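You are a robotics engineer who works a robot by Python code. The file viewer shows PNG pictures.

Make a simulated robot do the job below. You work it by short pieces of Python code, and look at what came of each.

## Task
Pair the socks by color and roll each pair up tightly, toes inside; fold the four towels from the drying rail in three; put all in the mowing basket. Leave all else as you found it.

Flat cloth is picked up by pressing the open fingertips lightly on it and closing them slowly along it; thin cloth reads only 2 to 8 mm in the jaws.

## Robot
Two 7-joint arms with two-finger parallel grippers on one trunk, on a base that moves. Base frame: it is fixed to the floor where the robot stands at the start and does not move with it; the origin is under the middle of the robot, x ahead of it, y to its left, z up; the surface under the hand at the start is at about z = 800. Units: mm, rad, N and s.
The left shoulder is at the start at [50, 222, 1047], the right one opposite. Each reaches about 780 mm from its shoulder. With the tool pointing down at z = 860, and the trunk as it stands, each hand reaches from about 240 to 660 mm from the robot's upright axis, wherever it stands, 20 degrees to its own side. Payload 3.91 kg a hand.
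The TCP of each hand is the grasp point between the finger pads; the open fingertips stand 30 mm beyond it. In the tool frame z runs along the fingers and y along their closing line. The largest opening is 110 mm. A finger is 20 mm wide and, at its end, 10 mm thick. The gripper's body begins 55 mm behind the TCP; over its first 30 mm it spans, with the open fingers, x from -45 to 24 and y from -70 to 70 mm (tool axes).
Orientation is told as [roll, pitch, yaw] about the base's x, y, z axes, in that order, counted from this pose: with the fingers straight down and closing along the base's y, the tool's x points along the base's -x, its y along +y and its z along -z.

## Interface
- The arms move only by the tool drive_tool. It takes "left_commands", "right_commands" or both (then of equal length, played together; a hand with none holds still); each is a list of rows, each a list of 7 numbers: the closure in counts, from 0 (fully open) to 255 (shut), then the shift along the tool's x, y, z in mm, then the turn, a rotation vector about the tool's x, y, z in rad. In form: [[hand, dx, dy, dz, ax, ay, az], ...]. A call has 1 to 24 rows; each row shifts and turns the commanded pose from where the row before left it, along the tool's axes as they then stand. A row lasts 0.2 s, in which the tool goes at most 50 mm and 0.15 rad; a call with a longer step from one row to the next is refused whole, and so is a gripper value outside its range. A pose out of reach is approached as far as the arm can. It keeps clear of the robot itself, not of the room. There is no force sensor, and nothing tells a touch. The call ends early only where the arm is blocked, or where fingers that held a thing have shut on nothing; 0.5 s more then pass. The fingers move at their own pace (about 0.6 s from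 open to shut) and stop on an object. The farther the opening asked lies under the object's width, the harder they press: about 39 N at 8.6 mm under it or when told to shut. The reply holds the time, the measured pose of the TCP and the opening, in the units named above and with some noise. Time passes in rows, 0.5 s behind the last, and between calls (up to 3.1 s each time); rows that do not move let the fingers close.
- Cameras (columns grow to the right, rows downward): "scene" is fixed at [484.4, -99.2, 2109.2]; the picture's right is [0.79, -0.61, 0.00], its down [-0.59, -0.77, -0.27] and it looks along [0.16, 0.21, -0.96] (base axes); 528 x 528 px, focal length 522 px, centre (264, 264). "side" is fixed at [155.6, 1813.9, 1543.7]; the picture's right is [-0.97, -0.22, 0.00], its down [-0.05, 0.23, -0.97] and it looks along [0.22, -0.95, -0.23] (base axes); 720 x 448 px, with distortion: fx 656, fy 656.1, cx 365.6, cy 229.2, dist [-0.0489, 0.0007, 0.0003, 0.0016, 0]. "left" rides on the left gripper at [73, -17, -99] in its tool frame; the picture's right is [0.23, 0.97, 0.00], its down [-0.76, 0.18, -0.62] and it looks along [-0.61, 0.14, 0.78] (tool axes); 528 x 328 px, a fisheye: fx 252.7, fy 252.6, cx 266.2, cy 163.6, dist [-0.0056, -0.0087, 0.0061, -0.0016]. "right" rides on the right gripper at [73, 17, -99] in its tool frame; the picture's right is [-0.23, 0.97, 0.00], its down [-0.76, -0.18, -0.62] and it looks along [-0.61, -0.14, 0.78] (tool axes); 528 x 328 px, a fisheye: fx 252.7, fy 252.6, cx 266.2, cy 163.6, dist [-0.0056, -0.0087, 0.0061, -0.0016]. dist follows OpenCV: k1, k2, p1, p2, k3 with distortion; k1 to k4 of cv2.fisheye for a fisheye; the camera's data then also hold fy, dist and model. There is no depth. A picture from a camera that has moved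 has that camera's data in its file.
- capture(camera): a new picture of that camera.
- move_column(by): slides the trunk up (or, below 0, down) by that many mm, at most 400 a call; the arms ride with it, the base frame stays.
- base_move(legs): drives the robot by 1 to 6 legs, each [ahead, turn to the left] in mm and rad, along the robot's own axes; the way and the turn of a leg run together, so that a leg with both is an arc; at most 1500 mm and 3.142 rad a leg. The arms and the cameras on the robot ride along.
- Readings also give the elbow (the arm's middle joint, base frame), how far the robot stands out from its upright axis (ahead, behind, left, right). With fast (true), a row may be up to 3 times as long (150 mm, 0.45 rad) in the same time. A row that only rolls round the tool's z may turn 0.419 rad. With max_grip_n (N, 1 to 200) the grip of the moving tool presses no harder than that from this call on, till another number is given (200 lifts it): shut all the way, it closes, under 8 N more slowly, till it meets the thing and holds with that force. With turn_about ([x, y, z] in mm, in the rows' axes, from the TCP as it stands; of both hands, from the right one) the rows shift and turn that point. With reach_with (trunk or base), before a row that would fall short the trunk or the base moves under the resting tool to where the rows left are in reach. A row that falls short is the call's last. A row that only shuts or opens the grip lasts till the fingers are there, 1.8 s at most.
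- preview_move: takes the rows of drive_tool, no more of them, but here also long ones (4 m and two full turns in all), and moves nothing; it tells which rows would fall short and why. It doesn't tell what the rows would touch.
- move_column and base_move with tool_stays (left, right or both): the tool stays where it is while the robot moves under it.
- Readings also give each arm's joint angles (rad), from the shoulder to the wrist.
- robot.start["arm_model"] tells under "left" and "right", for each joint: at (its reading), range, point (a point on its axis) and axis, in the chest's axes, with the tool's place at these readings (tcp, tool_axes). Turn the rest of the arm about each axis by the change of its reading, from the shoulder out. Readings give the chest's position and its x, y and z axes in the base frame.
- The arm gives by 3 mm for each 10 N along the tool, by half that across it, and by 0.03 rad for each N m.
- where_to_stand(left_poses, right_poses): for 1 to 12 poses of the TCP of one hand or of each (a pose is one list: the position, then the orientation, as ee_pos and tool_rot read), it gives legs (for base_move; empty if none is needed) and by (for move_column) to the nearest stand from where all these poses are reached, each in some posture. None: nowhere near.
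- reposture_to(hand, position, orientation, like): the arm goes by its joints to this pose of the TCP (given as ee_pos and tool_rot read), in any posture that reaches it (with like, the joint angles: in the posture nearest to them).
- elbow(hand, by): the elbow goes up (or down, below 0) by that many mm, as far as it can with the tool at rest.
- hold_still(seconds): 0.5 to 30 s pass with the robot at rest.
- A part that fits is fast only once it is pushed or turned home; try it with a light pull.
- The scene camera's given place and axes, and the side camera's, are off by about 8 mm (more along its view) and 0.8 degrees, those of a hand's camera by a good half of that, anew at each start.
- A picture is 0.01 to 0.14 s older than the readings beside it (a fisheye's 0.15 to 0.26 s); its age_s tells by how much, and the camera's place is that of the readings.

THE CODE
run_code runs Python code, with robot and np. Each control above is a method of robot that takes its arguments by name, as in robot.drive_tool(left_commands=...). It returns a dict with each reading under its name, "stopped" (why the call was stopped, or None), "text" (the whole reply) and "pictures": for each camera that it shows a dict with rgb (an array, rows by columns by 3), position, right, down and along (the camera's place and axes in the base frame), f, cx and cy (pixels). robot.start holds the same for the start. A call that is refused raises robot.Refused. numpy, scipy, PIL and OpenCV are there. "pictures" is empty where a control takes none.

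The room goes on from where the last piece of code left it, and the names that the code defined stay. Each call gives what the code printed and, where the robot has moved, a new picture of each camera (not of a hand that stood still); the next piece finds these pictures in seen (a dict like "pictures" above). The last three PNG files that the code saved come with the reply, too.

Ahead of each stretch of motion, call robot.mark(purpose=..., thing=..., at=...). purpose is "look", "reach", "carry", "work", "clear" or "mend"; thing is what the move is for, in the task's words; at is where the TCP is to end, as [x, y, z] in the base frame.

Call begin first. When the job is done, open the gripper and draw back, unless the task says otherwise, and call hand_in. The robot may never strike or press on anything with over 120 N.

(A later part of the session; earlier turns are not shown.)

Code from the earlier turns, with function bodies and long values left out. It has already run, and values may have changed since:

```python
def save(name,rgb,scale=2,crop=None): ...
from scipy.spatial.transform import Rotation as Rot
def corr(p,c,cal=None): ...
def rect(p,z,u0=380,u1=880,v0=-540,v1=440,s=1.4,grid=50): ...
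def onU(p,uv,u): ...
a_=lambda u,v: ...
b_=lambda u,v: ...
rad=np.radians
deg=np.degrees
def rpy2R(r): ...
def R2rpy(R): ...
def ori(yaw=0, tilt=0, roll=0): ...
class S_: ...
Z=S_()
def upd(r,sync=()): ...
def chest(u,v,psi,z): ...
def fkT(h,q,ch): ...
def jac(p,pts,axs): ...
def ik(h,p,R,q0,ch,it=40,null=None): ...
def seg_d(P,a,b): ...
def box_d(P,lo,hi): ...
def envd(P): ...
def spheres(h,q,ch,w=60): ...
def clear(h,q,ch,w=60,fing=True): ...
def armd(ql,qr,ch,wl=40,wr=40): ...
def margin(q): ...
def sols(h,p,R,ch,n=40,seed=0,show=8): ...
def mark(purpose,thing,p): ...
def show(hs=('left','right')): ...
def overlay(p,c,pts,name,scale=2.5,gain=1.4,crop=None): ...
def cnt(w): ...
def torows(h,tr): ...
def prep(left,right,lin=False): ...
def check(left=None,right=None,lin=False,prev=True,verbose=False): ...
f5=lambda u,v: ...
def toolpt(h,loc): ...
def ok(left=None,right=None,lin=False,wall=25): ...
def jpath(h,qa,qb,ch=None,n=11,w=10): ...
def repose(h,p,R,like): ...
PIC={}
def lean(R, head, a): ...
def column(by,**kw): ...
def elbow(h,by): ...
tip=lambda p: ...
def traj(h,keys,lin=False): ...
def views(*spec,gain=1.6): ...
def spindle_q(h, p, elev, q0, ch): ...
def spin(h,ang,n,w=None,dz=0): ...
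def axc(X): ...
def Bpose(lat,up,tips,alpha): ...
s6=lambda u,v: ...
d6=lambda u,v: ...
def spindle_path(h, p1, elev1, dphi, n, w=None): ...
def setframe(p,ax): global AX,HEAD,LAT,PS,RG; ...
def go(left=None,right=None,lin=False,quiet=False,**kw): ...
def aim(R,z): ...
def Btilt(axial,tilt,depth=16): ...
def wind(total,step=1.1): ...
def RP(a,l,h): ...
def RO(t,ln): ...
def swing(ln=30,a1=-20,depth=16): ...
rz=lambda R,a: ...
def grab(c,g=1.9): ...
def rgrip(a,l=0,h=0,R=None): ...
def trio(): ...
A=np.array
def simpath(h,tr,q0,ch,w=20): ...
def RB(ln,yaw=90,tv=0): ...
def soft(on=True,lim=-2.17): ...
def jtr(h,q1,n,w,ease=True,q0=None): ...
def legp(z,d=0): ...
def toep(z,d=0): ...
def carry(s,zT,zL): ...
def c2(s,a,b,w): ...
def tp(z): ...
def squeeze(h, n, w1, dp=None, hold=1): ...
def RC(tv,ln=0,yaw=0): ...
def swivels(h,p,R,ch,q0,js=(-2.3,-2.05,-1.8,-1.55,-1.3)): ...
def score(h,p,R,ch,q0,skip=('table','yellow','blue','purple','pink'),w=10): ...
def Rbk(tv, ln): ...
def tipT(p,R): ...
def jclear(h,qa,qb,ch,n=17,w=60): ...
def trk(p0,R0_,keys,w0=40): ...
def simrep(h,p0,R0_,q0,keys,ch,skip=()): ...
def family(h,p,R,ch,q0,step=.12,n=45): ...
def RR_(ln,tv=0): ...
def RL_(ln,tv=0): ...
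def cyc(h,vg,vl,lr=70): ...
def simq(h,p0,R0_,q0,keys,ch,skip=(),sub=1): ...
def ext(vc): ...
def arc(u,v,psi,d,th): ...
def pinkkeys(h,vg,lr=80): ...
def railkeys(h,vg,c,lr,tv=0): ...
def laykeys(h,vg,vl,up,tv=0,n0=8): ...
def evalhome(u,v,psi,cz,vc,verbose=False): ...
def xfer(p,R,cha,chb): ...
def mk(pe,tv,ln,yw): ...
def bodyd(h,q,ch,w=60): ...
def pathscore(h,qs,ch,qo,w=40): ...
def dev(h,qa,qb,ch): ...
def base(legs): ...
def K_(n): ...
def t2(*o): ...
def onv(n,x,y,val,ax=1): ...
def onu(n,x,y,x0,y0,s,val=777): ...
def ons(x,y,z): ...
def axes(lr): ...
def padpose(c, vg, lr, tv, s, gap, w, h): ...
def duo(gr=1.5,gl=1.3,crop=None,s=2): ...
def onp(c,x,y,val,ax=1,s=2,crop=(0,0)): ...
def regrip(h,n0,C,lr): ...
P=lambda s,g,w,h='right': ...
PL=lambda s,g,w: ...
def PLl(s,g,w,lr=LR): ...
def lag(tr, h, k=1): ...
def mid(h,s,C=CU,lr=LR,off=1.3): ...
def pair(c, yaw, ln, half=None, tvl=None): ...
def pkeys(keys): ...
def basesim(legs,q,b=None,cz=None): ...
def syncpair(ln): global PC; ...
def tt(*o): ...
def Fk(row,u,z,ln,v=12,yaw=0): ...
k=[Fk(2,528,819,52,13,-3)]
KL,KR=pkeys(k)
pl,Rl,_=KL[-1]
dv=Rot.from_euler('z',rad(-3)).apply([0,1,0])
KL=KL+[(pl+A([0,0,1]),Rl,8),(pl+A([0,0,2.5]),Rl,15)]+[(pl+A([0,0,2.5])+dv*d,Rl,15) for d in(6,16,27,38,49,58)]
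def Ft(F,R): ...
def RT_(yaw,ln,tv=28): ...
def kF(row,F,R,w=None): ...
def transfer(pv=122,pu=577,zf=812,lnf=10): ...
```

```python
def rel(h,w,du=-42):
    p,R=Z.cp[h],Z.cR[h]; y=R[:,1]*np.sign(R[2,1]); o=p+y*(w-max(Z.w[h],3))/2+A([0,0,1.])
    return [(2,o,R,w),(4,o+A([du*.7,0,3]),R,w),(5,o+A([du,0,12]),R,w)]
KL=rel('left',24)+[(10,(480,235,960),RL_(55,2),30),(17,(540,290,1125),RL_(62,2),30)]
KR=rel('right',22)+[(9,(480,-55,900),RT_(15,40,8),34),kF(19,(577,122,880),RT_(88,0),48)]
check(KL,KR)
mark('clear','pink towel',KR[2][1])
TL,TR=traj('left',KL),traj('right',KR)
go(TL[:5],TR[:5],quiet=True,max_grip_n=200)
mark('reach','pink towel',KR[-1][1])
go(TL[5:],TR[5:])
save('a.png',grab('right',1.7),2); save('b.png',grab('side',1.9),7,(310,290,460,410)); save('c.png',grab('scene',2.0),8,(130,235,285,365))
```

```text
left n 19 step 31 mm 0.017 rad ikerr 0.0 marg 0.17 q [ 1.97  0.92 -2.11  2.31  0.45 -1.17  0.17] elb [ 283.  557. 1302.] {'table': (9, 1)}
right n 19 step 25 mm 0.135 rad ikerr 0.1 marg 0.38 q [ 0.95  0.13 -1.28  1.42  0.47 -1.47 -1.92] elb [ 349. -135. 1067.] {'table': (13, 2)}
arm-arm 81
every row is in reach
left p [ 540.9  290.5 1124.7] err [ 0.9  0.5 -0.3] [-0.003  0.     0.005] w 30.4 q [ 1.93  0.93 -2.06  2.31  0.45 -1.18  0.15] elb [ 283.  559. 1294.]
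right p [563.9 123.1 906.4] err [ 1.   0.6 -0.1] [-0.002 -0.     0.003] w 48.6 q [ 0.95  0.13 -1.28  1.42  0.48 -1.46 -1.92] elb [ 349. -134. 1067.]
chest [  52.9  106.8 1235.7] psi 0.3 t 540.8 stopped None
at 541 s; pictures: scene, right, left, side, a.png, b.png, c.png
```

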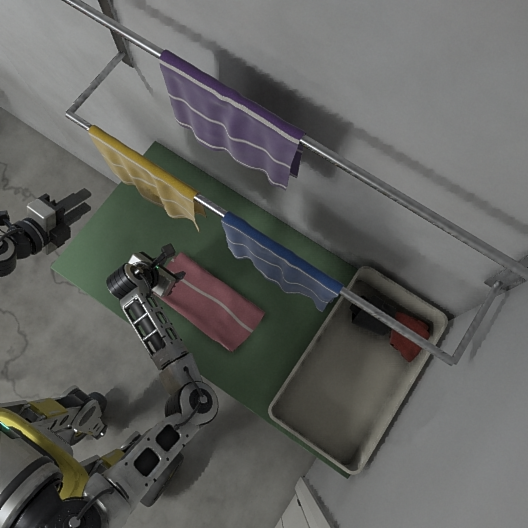

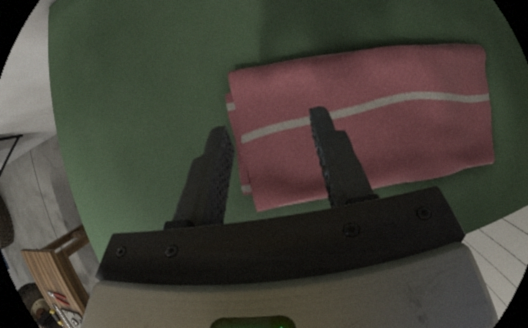

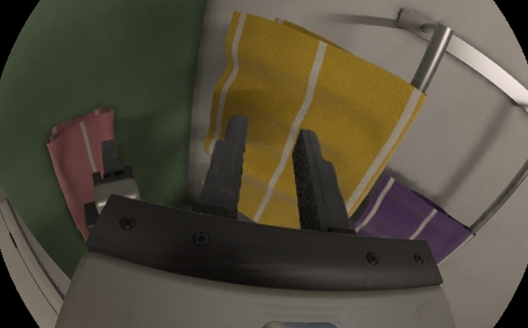

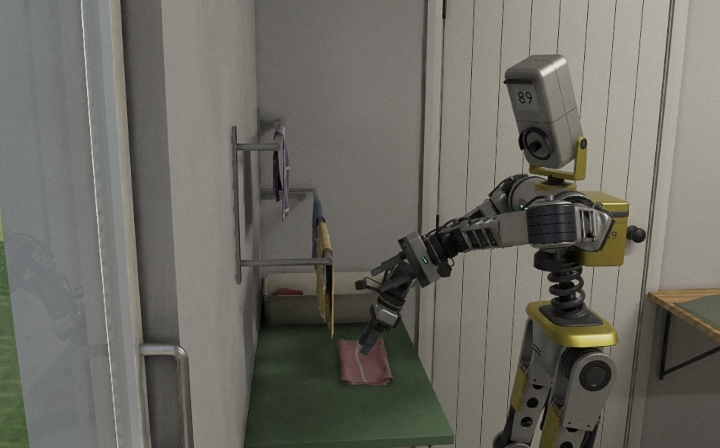

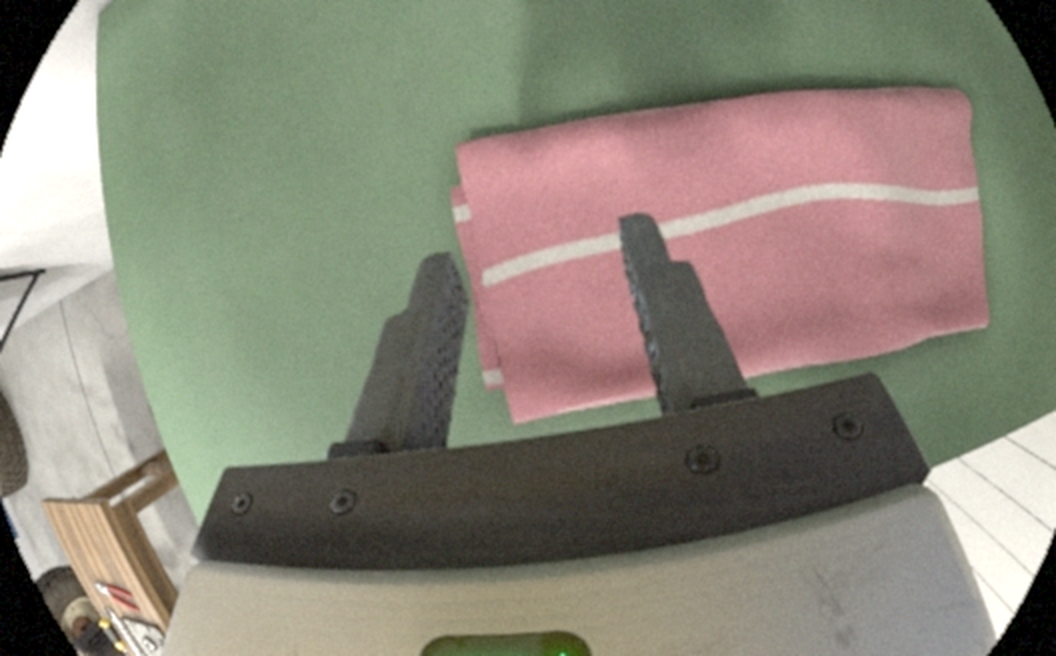

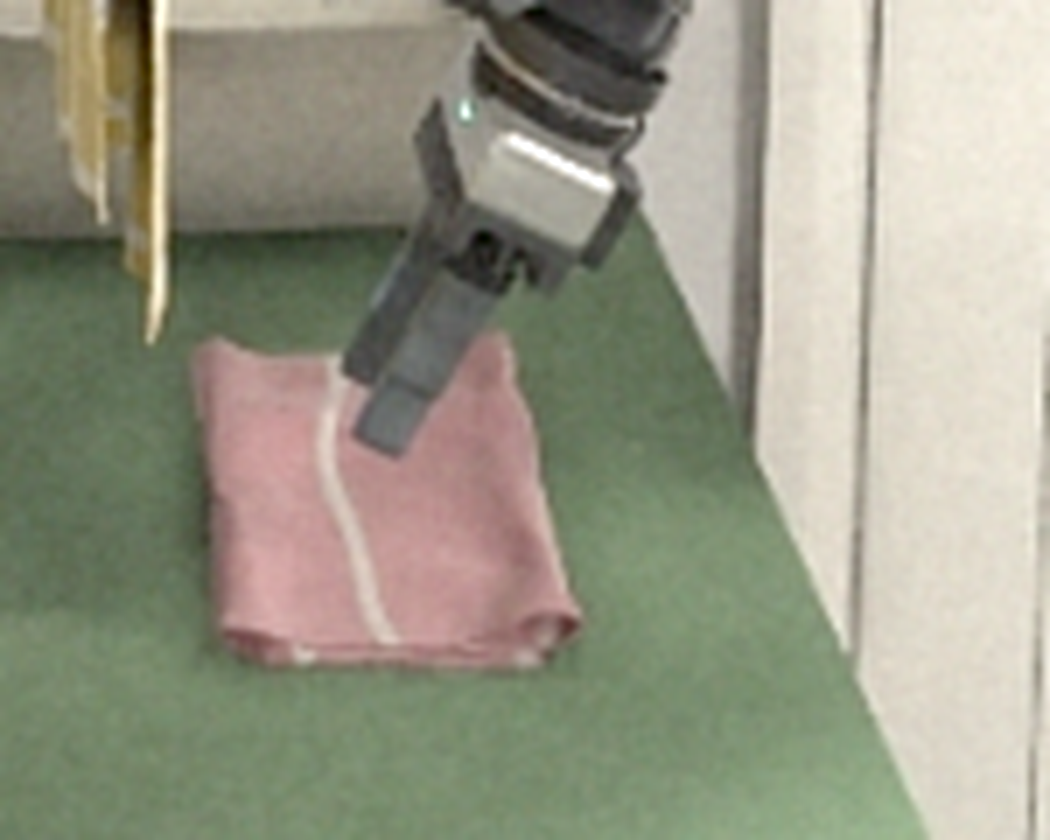

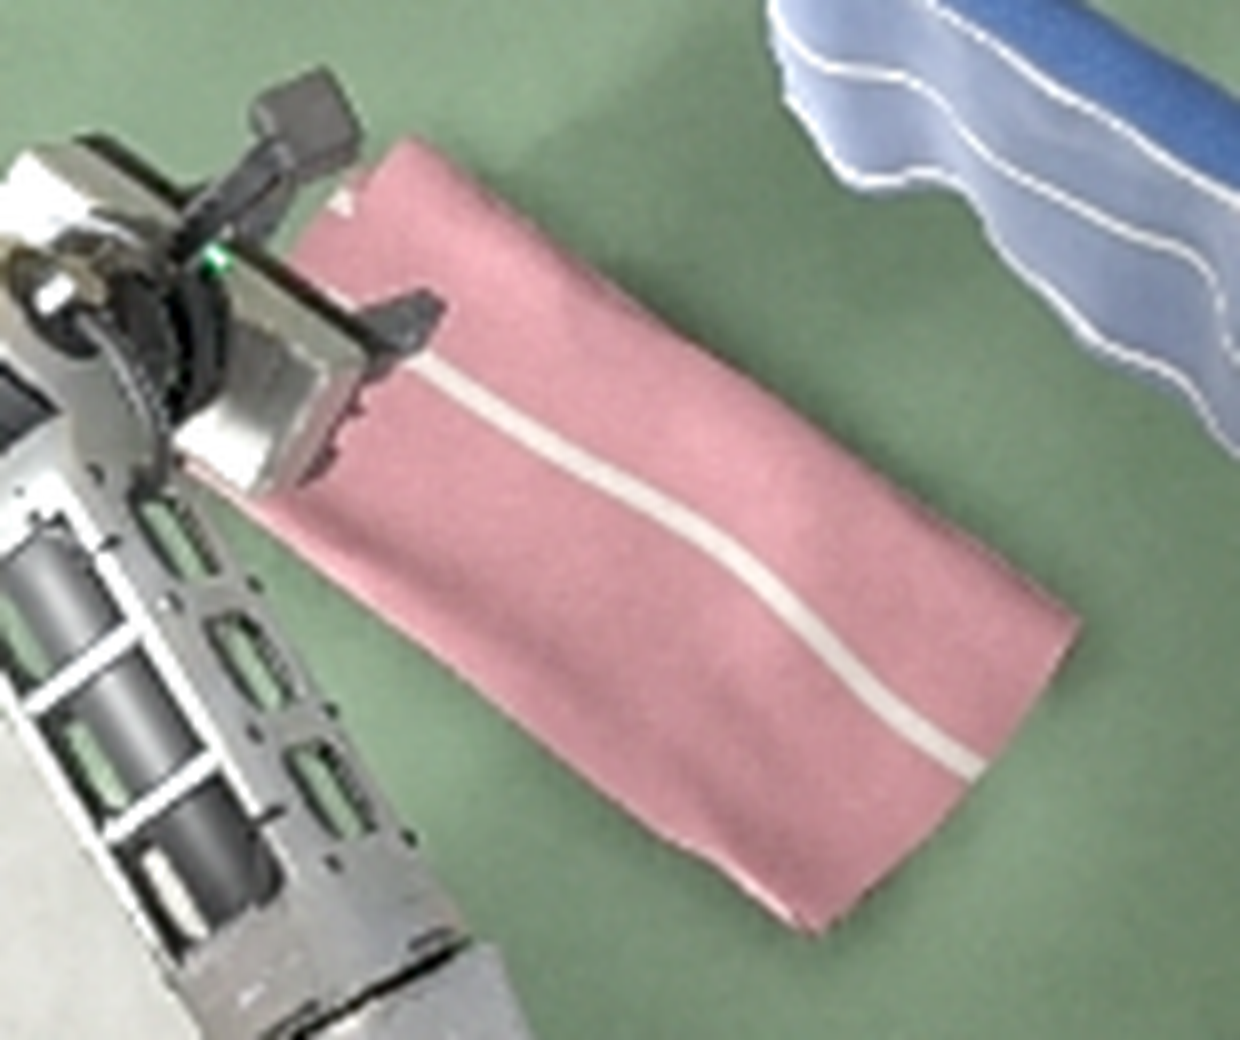

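```python
print([onp('right',x,y,812,2) for x,y in((457,148),(514,422),(988,325),(968,95))])
print([onp('right',x,y,804,2) for x,y in((451,188),(486,387),(484,278))])
save('a.png',rect(corr(PIC['right'],'right'),808,460,680,-150,210,3,50),1)
save('b.png',grab('left',1.6),6,(20,80,150,250))
```

```text
[array([631.4, 151.1, 812. ]), array([503.3, 155.6, 812. ]), array([ 494.1, -111.2,  812. ]), array([ 619.9, -121. ,  812. ])]
[array([615.6, 159.9, 804. ]), array([520.5, 166.5, 804. ]), array([571.3, 154.6, 804. ])]
at 541 s; pictures: a.png, b.png
```

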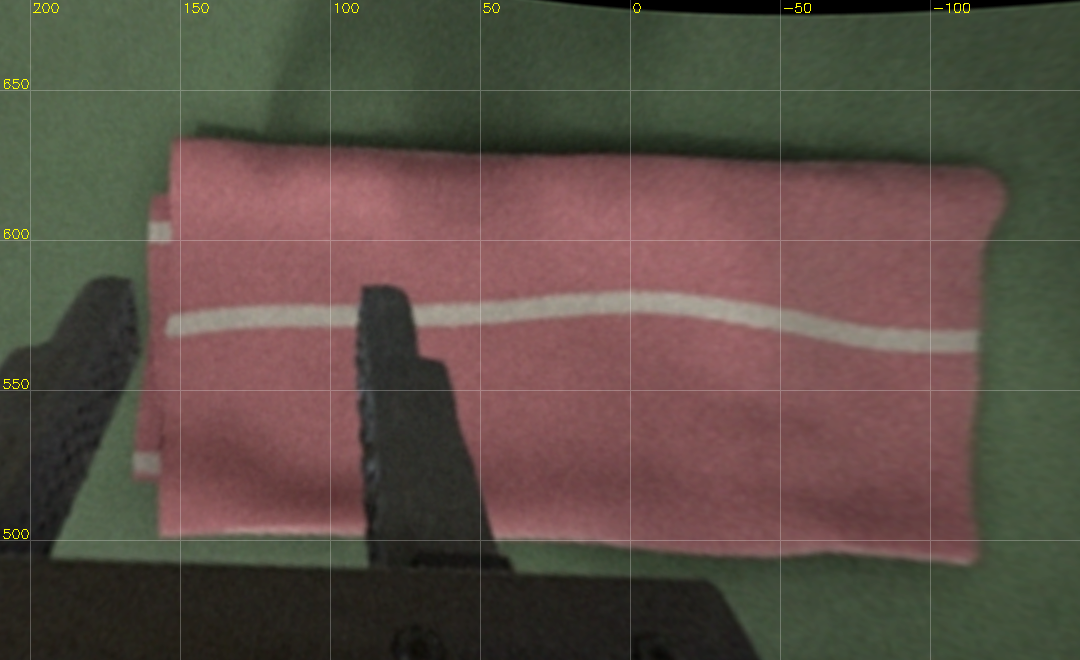

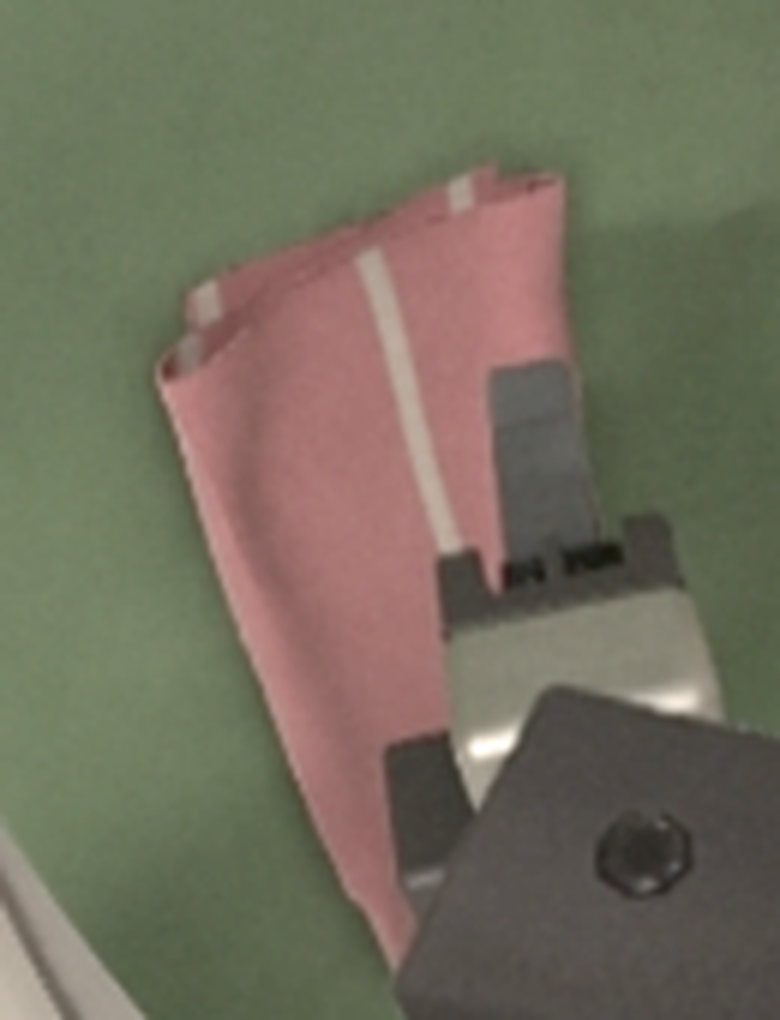

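```python
Rp=RT_(88,0); mark('reach','pink towel',Ft((575,119,809),Rp))
column(-45)
go(right=[kF(2,(575,119,816),Rp,50),kF(4,(575,119,808.5),Rp,50)])
```

```text
left p [ 540.5  290.3 1080.5] err [0. 0. 0.] [0. 0. 0.] w 30.4 q [ 1.95  0.93 -2.08  2.31  0.45 -1.18  0.16] elb [ 283.  558. 1252.]
right p [563.7 123.4 862.3] err [0. 0. 0.] [0. 0. 0.] w 48.6 q [ 0.95  0.13 -1.28  1.42  0.47 -1.47 -1.92] elb [ 350. -134. 1021.]
chest [  52.8  106.8 1190.3] psi 0.3 t 542.0 stopped None
right p [561.2 119.5 834.7] err [ 0.3  0.  -0.3] [-0.    -0.001  0.001] w 48.6 q [ 0.91  0.14 -1.31  1.38  0.44 -1.4  -1.91] elb [ 343. -135. 1012.]
chest [  52.8  106.8 1190.3] psi 0.3 t 543.1 stopped None
at 543 s; pictures: scene, right, left, side
```

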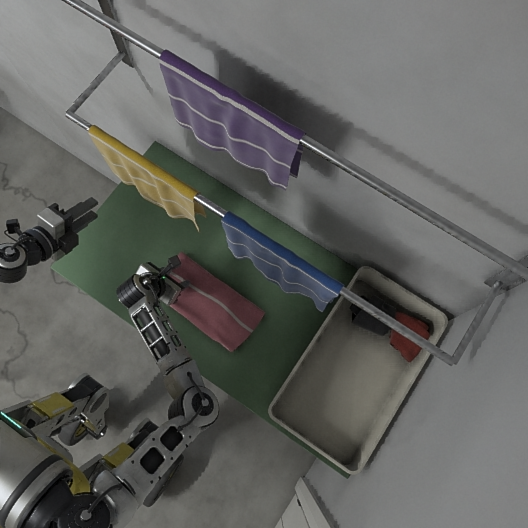

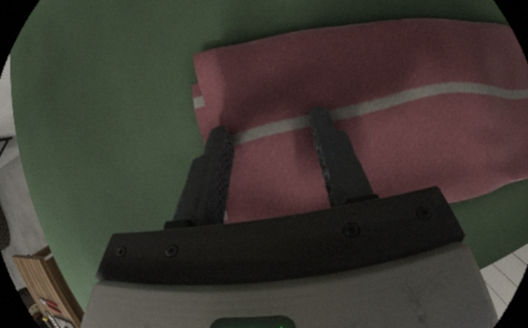

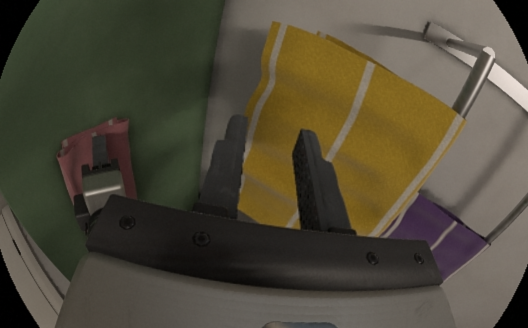

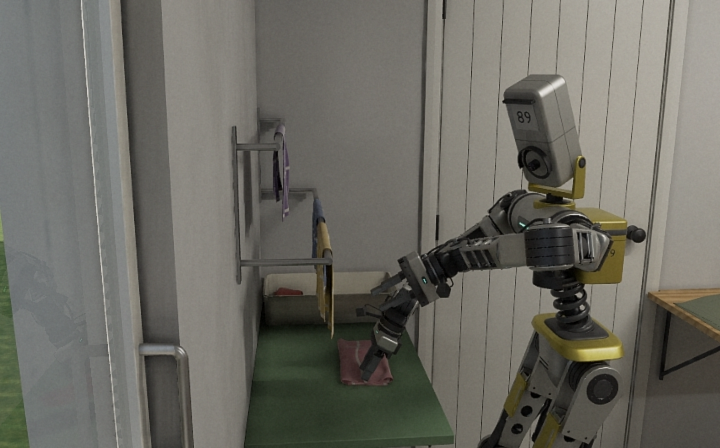

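```python
go(right=[kF(1,(575,119,805.3),Rp,50)])
```

```text
right p [561.2 119.6 834.1] err [0.3 0.1 2.3] [ 0.003 -0.003 -0.   ] w 48.3 q [ 0.91  0.14 -1.31  1.38  0.44 -1.4  -1.91] elb [ 342. -135. 1011.]
chest [  52.4  106.6 1190.4] psi 0.3 t 543.5 stopped None
at 544 s; pictures: scene, side
```

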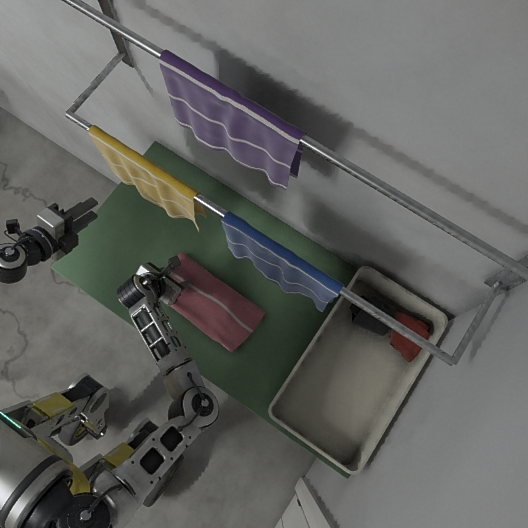

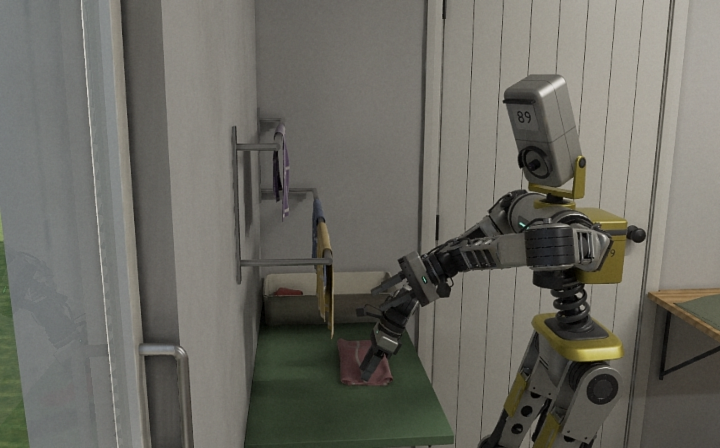

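```python
go(right=squeeze('right',8,0,dp=A([0,0,.3]),hold=2))
def look3():
    save('a.png',grab('right',1.7),2); save('b.png',grab('side',1.9),7,(310,290,460,410)); save('c.png',grab('left',1.6),6,(20,80,170,250))
look3()
```

```text
right p [560.9 120.  833.6] err [0.  0.5 1.5] [ 0.006 -0.002 -0.   ] w 1.9 q [ 0.91  0.14 -1.31  1.38  0.44 -1.4  -1.91] elb [ 342. -135. 1011.]
chest [  52.5  106.8 1190.3] psi 0.3 t 547.3 stopped None
at 547 s; pictures: scene, right, side, a.png, b.png, c.png
```

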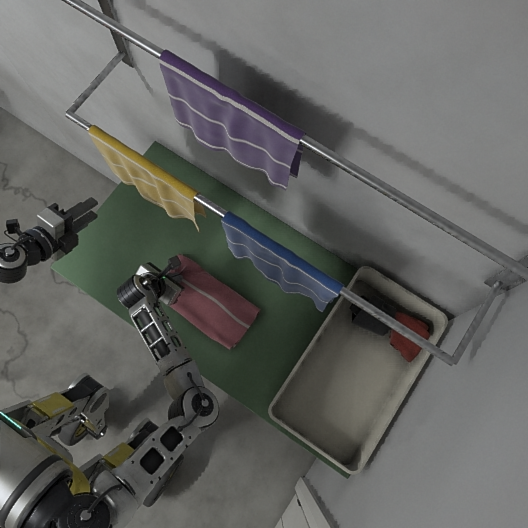

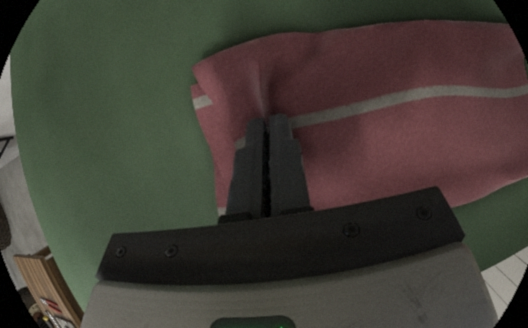

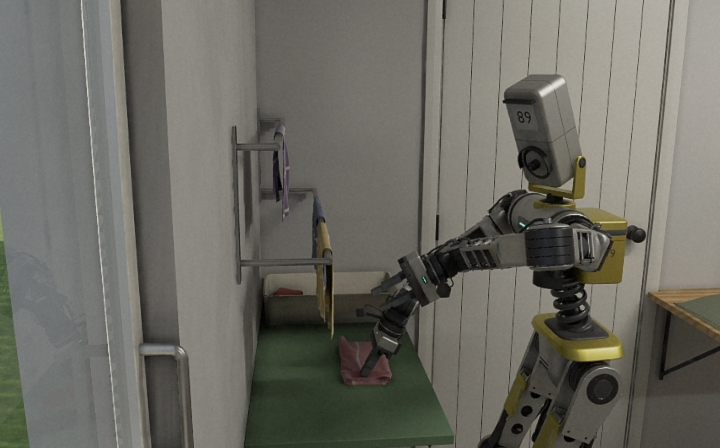

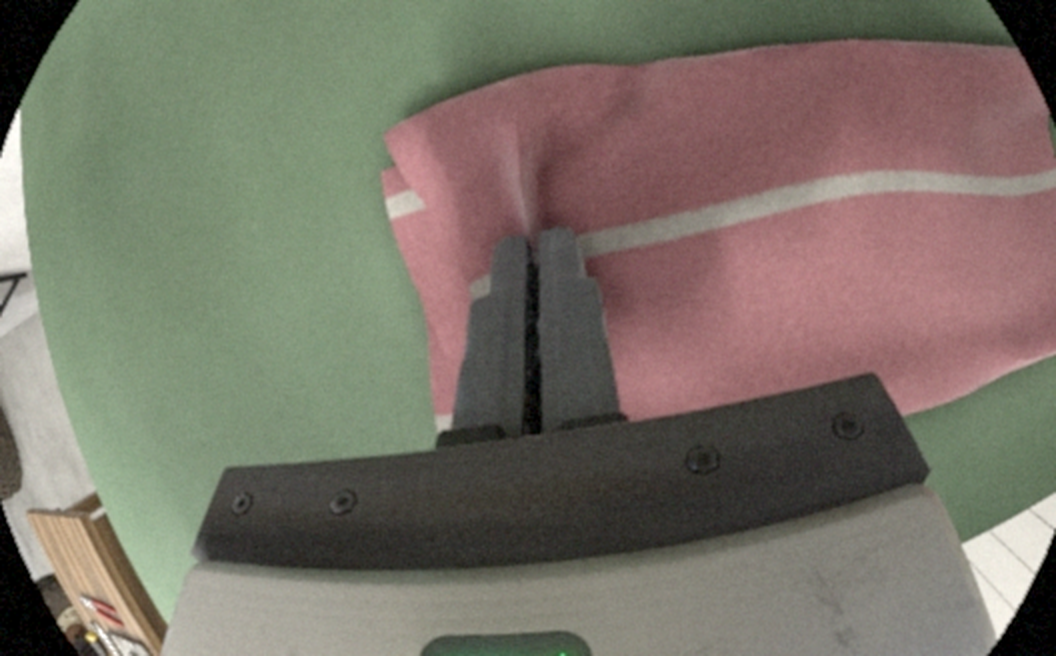

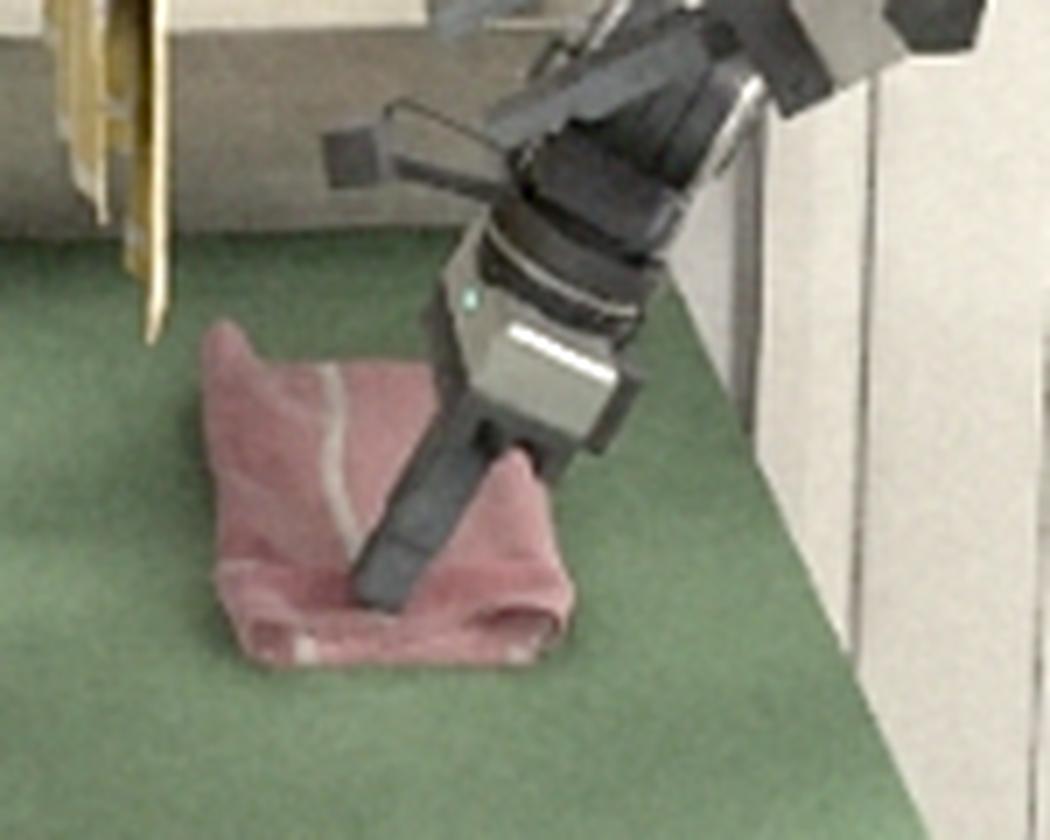

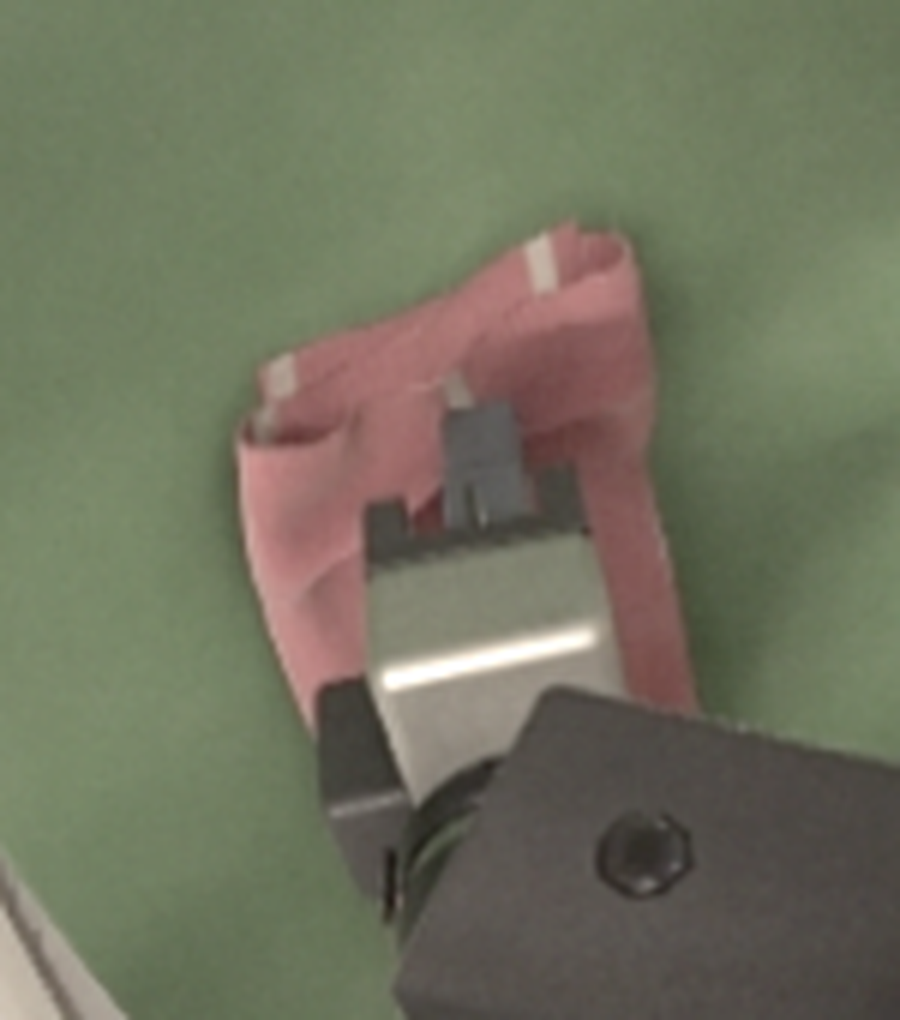

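```python
mark('mend','pink towel',Z.cp['right'])
go(right=squeeze('right',7,52,dp=A([0,0,.5]),hold=1))
look3()
```

```text
right p [561.  119.4 833.9] err [ 0.1 -0.1  1.3] [ 0.002 -0.005  0.001] w 51.7 q [ 0.91  0.14 -1.31  1.38  0.44 -1.4  -1.91] elb [ 342. -135. 1011.]
chest [  52.7  106.6 1190.3] psi 0.3 t 550.9 stopped None
at 551 s; pictures: scene, right, side, a.png, b.png, c.png
```

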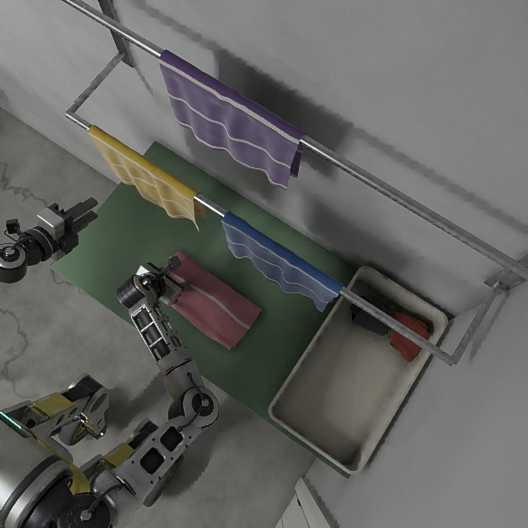

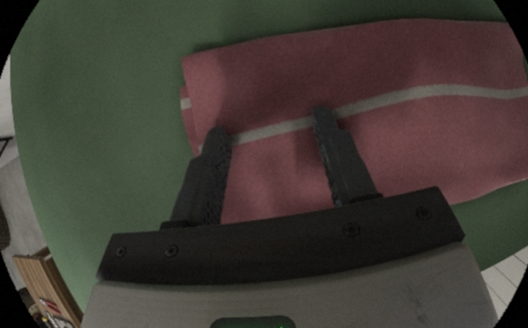

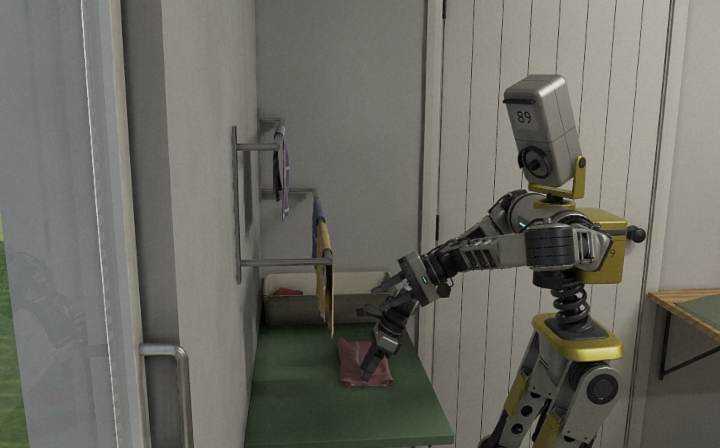

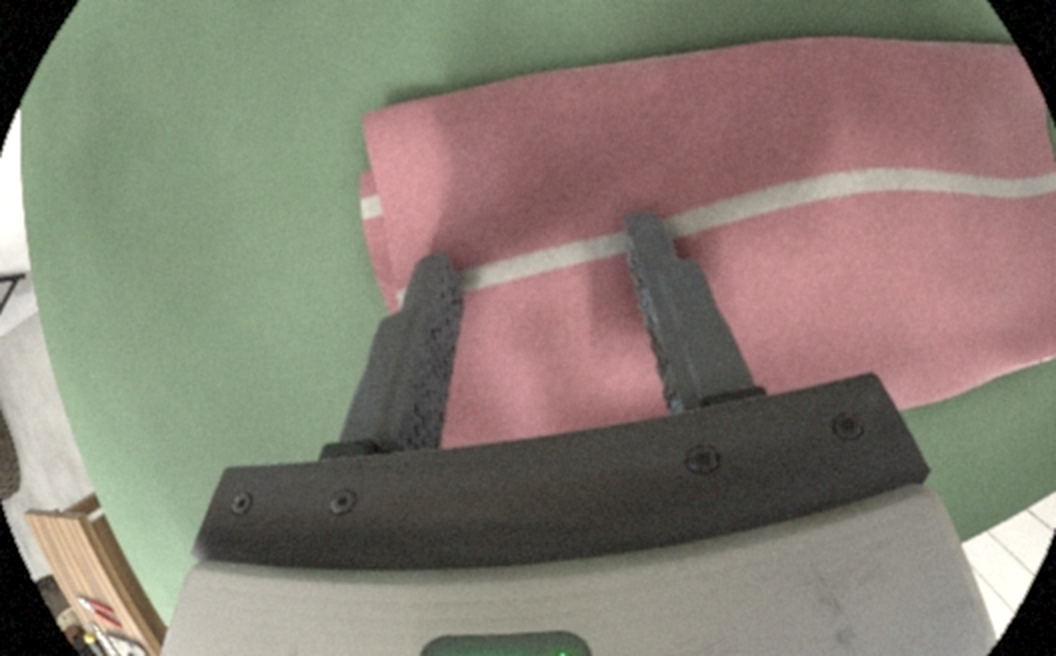

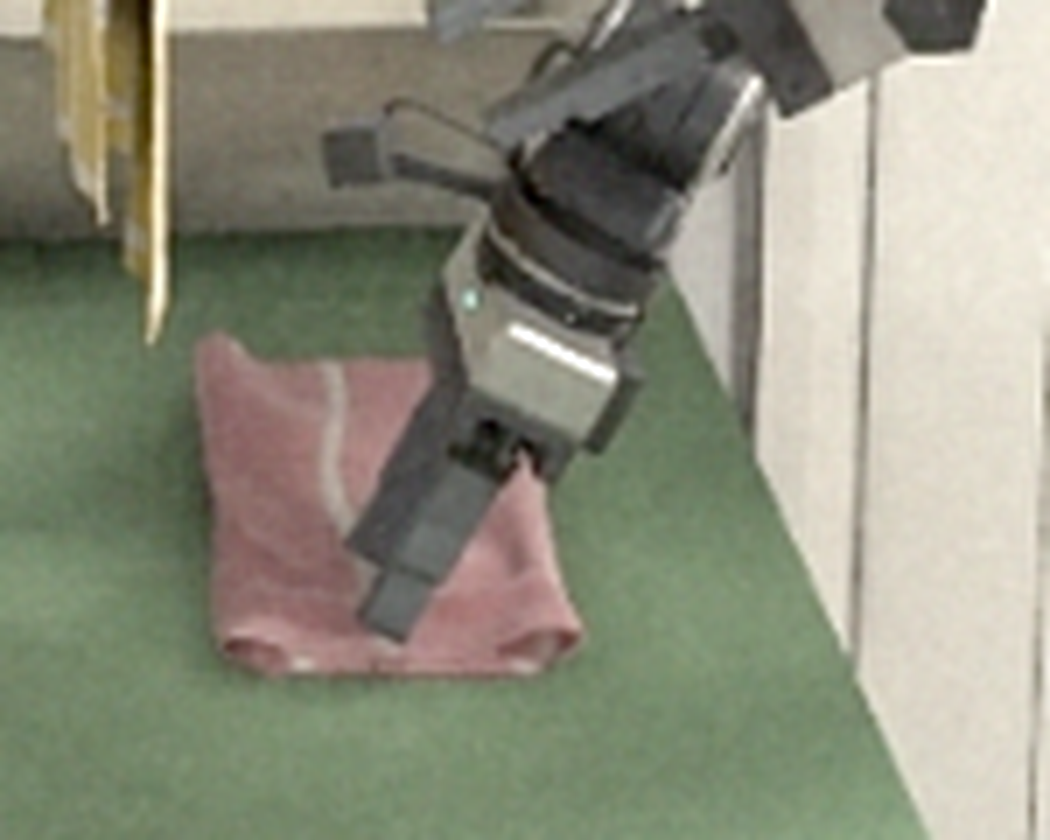

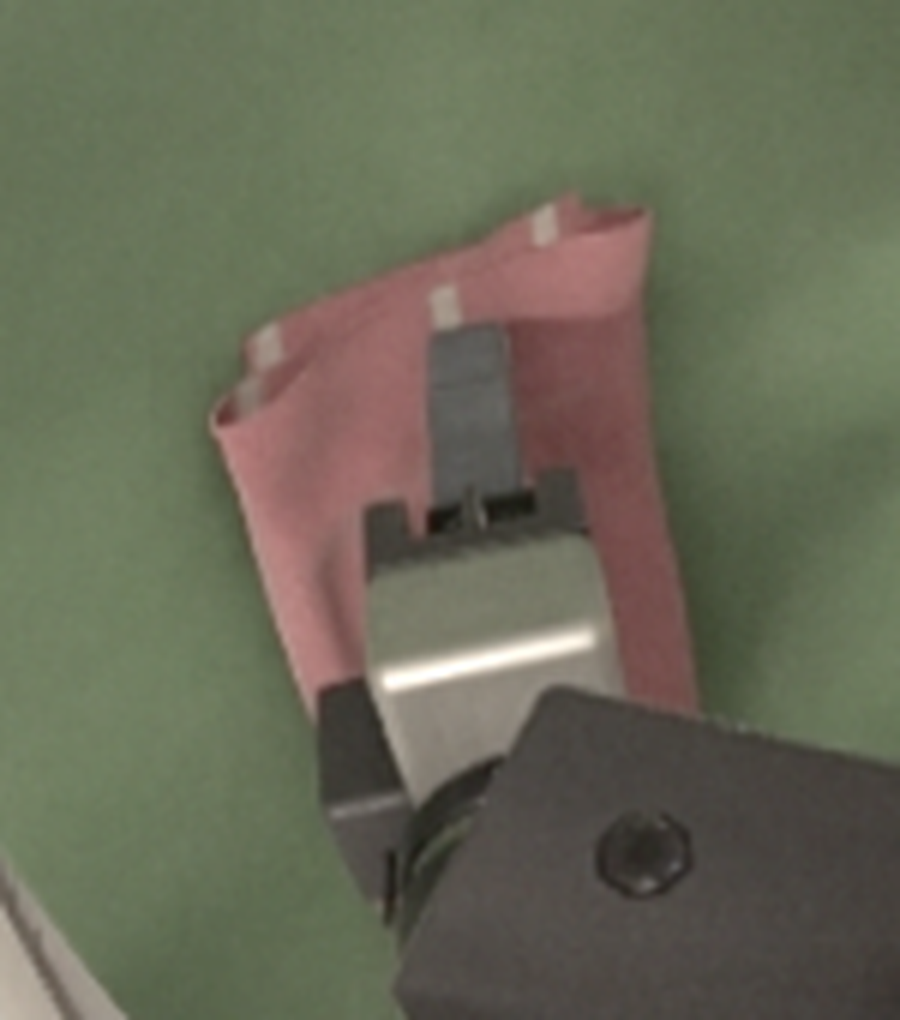

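```python
print([onp('right',x,y,803,2) for x,y in((361,175),(366,235),(392,305))],onp('right',398,297,805,2))
def edgepose(pin,w,zin,dh=3.0,yaw=88,tv=28):
    # inner pad edge fixed at pin=(u,v), height zin; outer finger dh lower
    th=deg(np.arcsin(dh/(w+7))); R=RT_(yaw,-th,tv); y=R[:,1]*np.sign(R[1,1])
    return Ft(A([pin[0],pin[1],zin])+y*w/2,R),R,w
print(edgepose((575,130),52,806)[1].round(2))
PIN=(575,130)
mark('reach','pink towel',edgepose(PIN,52,805.5)[0])
p,R,w=edgepose(PIN,54,805.4)
go(right=[(1,Z.cp['right']+A([0,0,11]),None,None),(4,p+A([0,0,9]),R,54),(6,p,R,54)])
look3()
```

```text
[array([615.6, 167.7, 803. ]), array([595.4, 170.7, 803. ]), array([570.5, 167.6, 803. ])] [572.6 163.9 805. ]
[[ 0.88 -0.03  0.47]
 [-0.01 -1.   -0.06]
 [ 0.47  0.05 -0.88]]
right p [561.6 159.1 832.5] err [-0.3  0.3  2. ] [-0.    -0.008  0.002] w 51.7 q [ 0.94 -0.02 -1.34  1.22  0.42 -1.42 -1.9 ] elb [ 346.  -89. 1018.]
chest [  52.5  106.6 1190.4] psi 0.3 t 552.4 stopped None
at 552 s; pictures: scene, right, side, a.png, b.png, c.png
```

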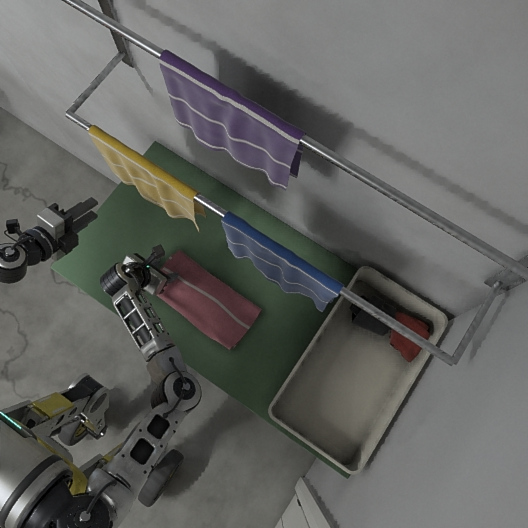

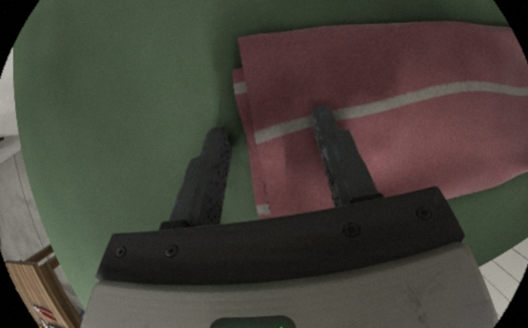

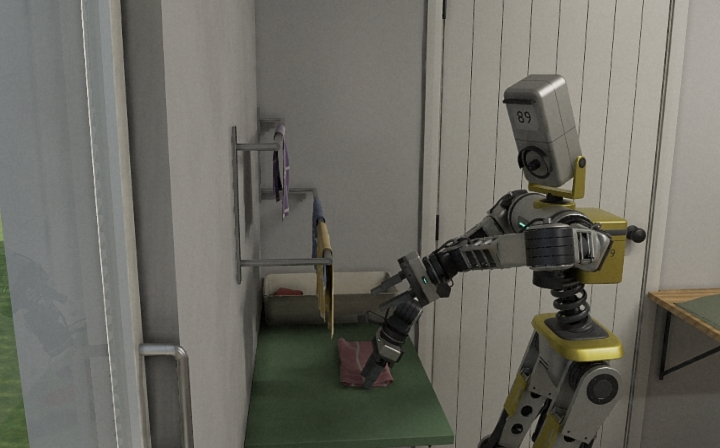

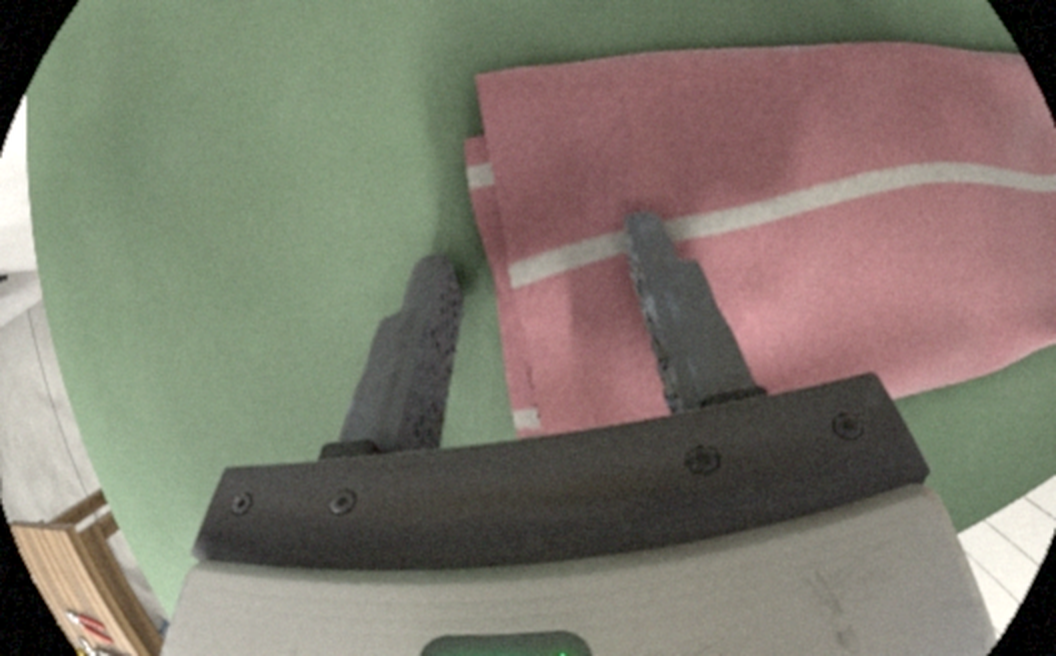

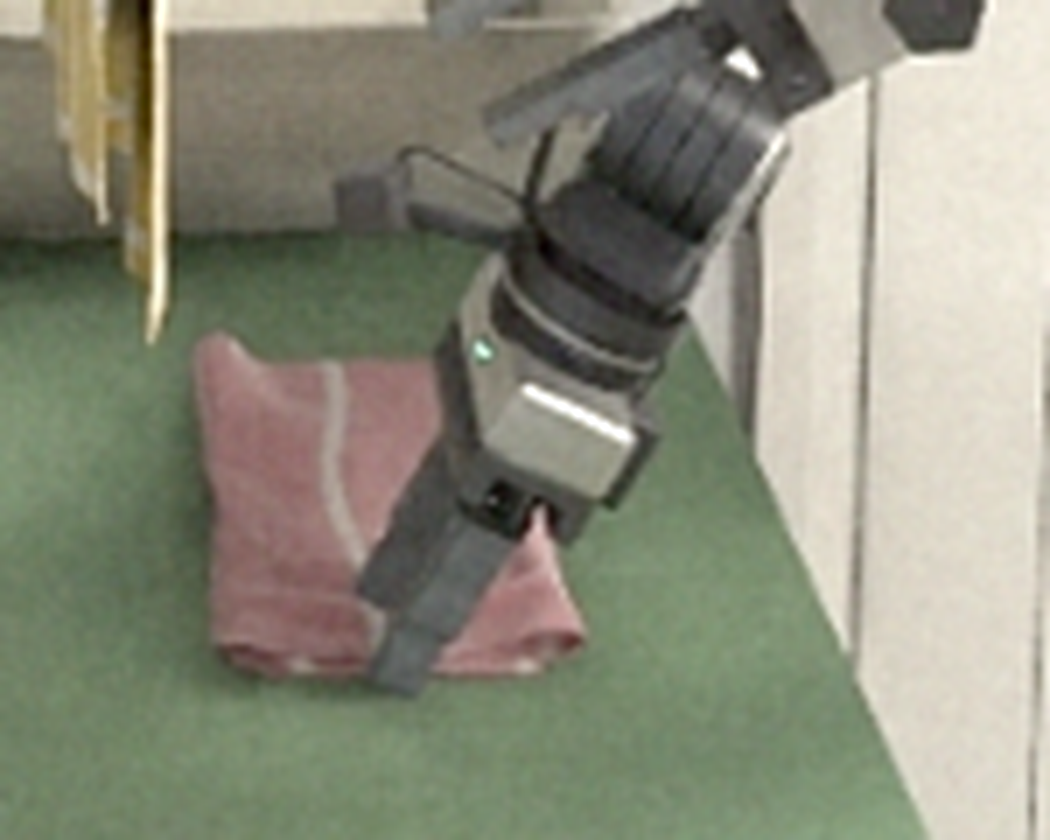

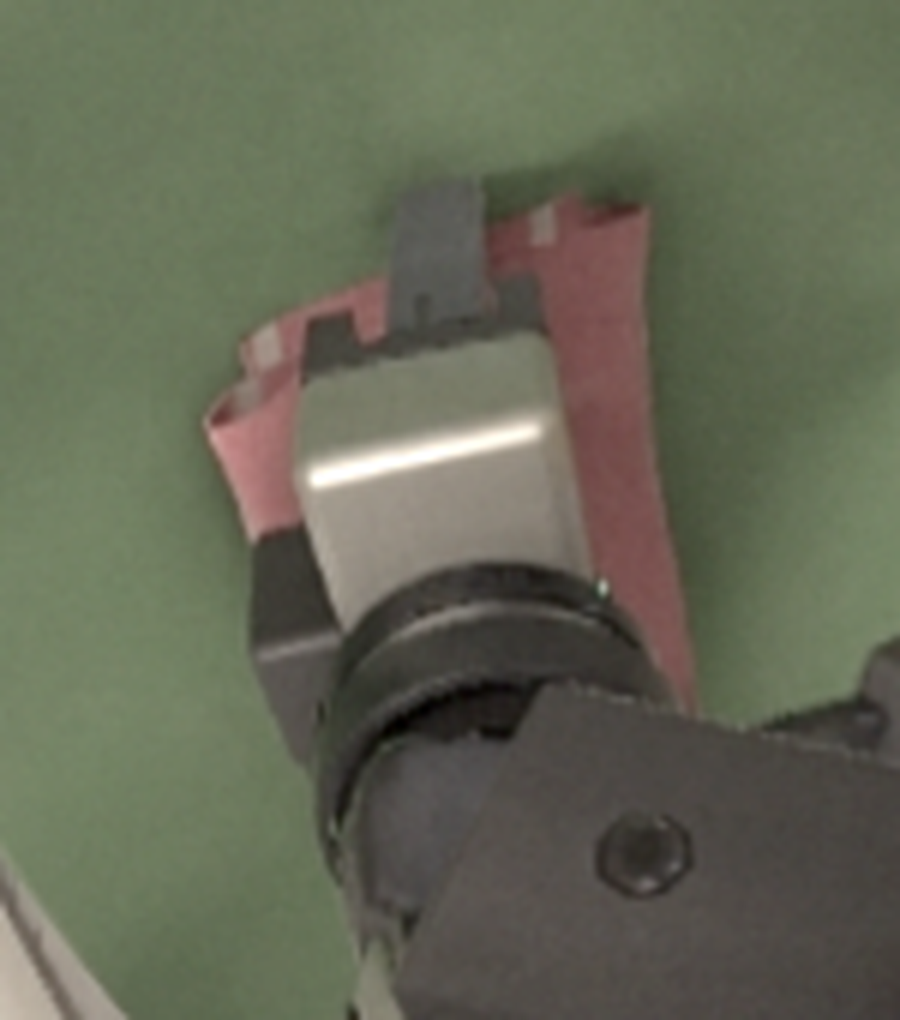

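```python
def edgepinch(pin,zin,w0=52,n=10,dh=3.6,**kw):
    tr=[]
    for i in range(1,n+1):
        w=w0+(5-w0)*i/n; p,R,_=edgepose(pin,w,zin,dh=dh*min(1,(w+7)/24),**kw); tr.append((p,R,w if i<n else 0))
    tr.append((tr[-1][0]+A([0,0,.2]),tr[-1][1],0)); tr.append((tr[-1][0]+A([0,0,.2]),tr[-1][1],0))
    return lag(tr,'right')
tr=edgepinch((575,131),805.4)
check(right=tr,prev=False)
mark('reach','pink towel',tr[-1][0])
go(right=tr)
look3()
```

```text
right n 12 step 2 mm 0.021 rad ikerr 0.1 marg 0.38 q [ 0.95 -0.   -1.37  1.22  0.42 -1.49 -1.93] elb [ 349.  -93. 1021.] {'table': (-1, 7)}
arm-arm 55
right p [560.6 138.4 833. ] err [-0.5  0.5  1.4] [ 0.002 -0.007  0.004] w 8.0 q [ 0.95  0.   -1.37  1.24  0.41 -1.49 -1.93] elb [ 349.  -95. 1021.]
chest [  52.6  106.9 1190.3] psi 0.3 t 555.2 stopped None
at 555 s; pictures: scene, right, side, a.png, b.png, c.png
```

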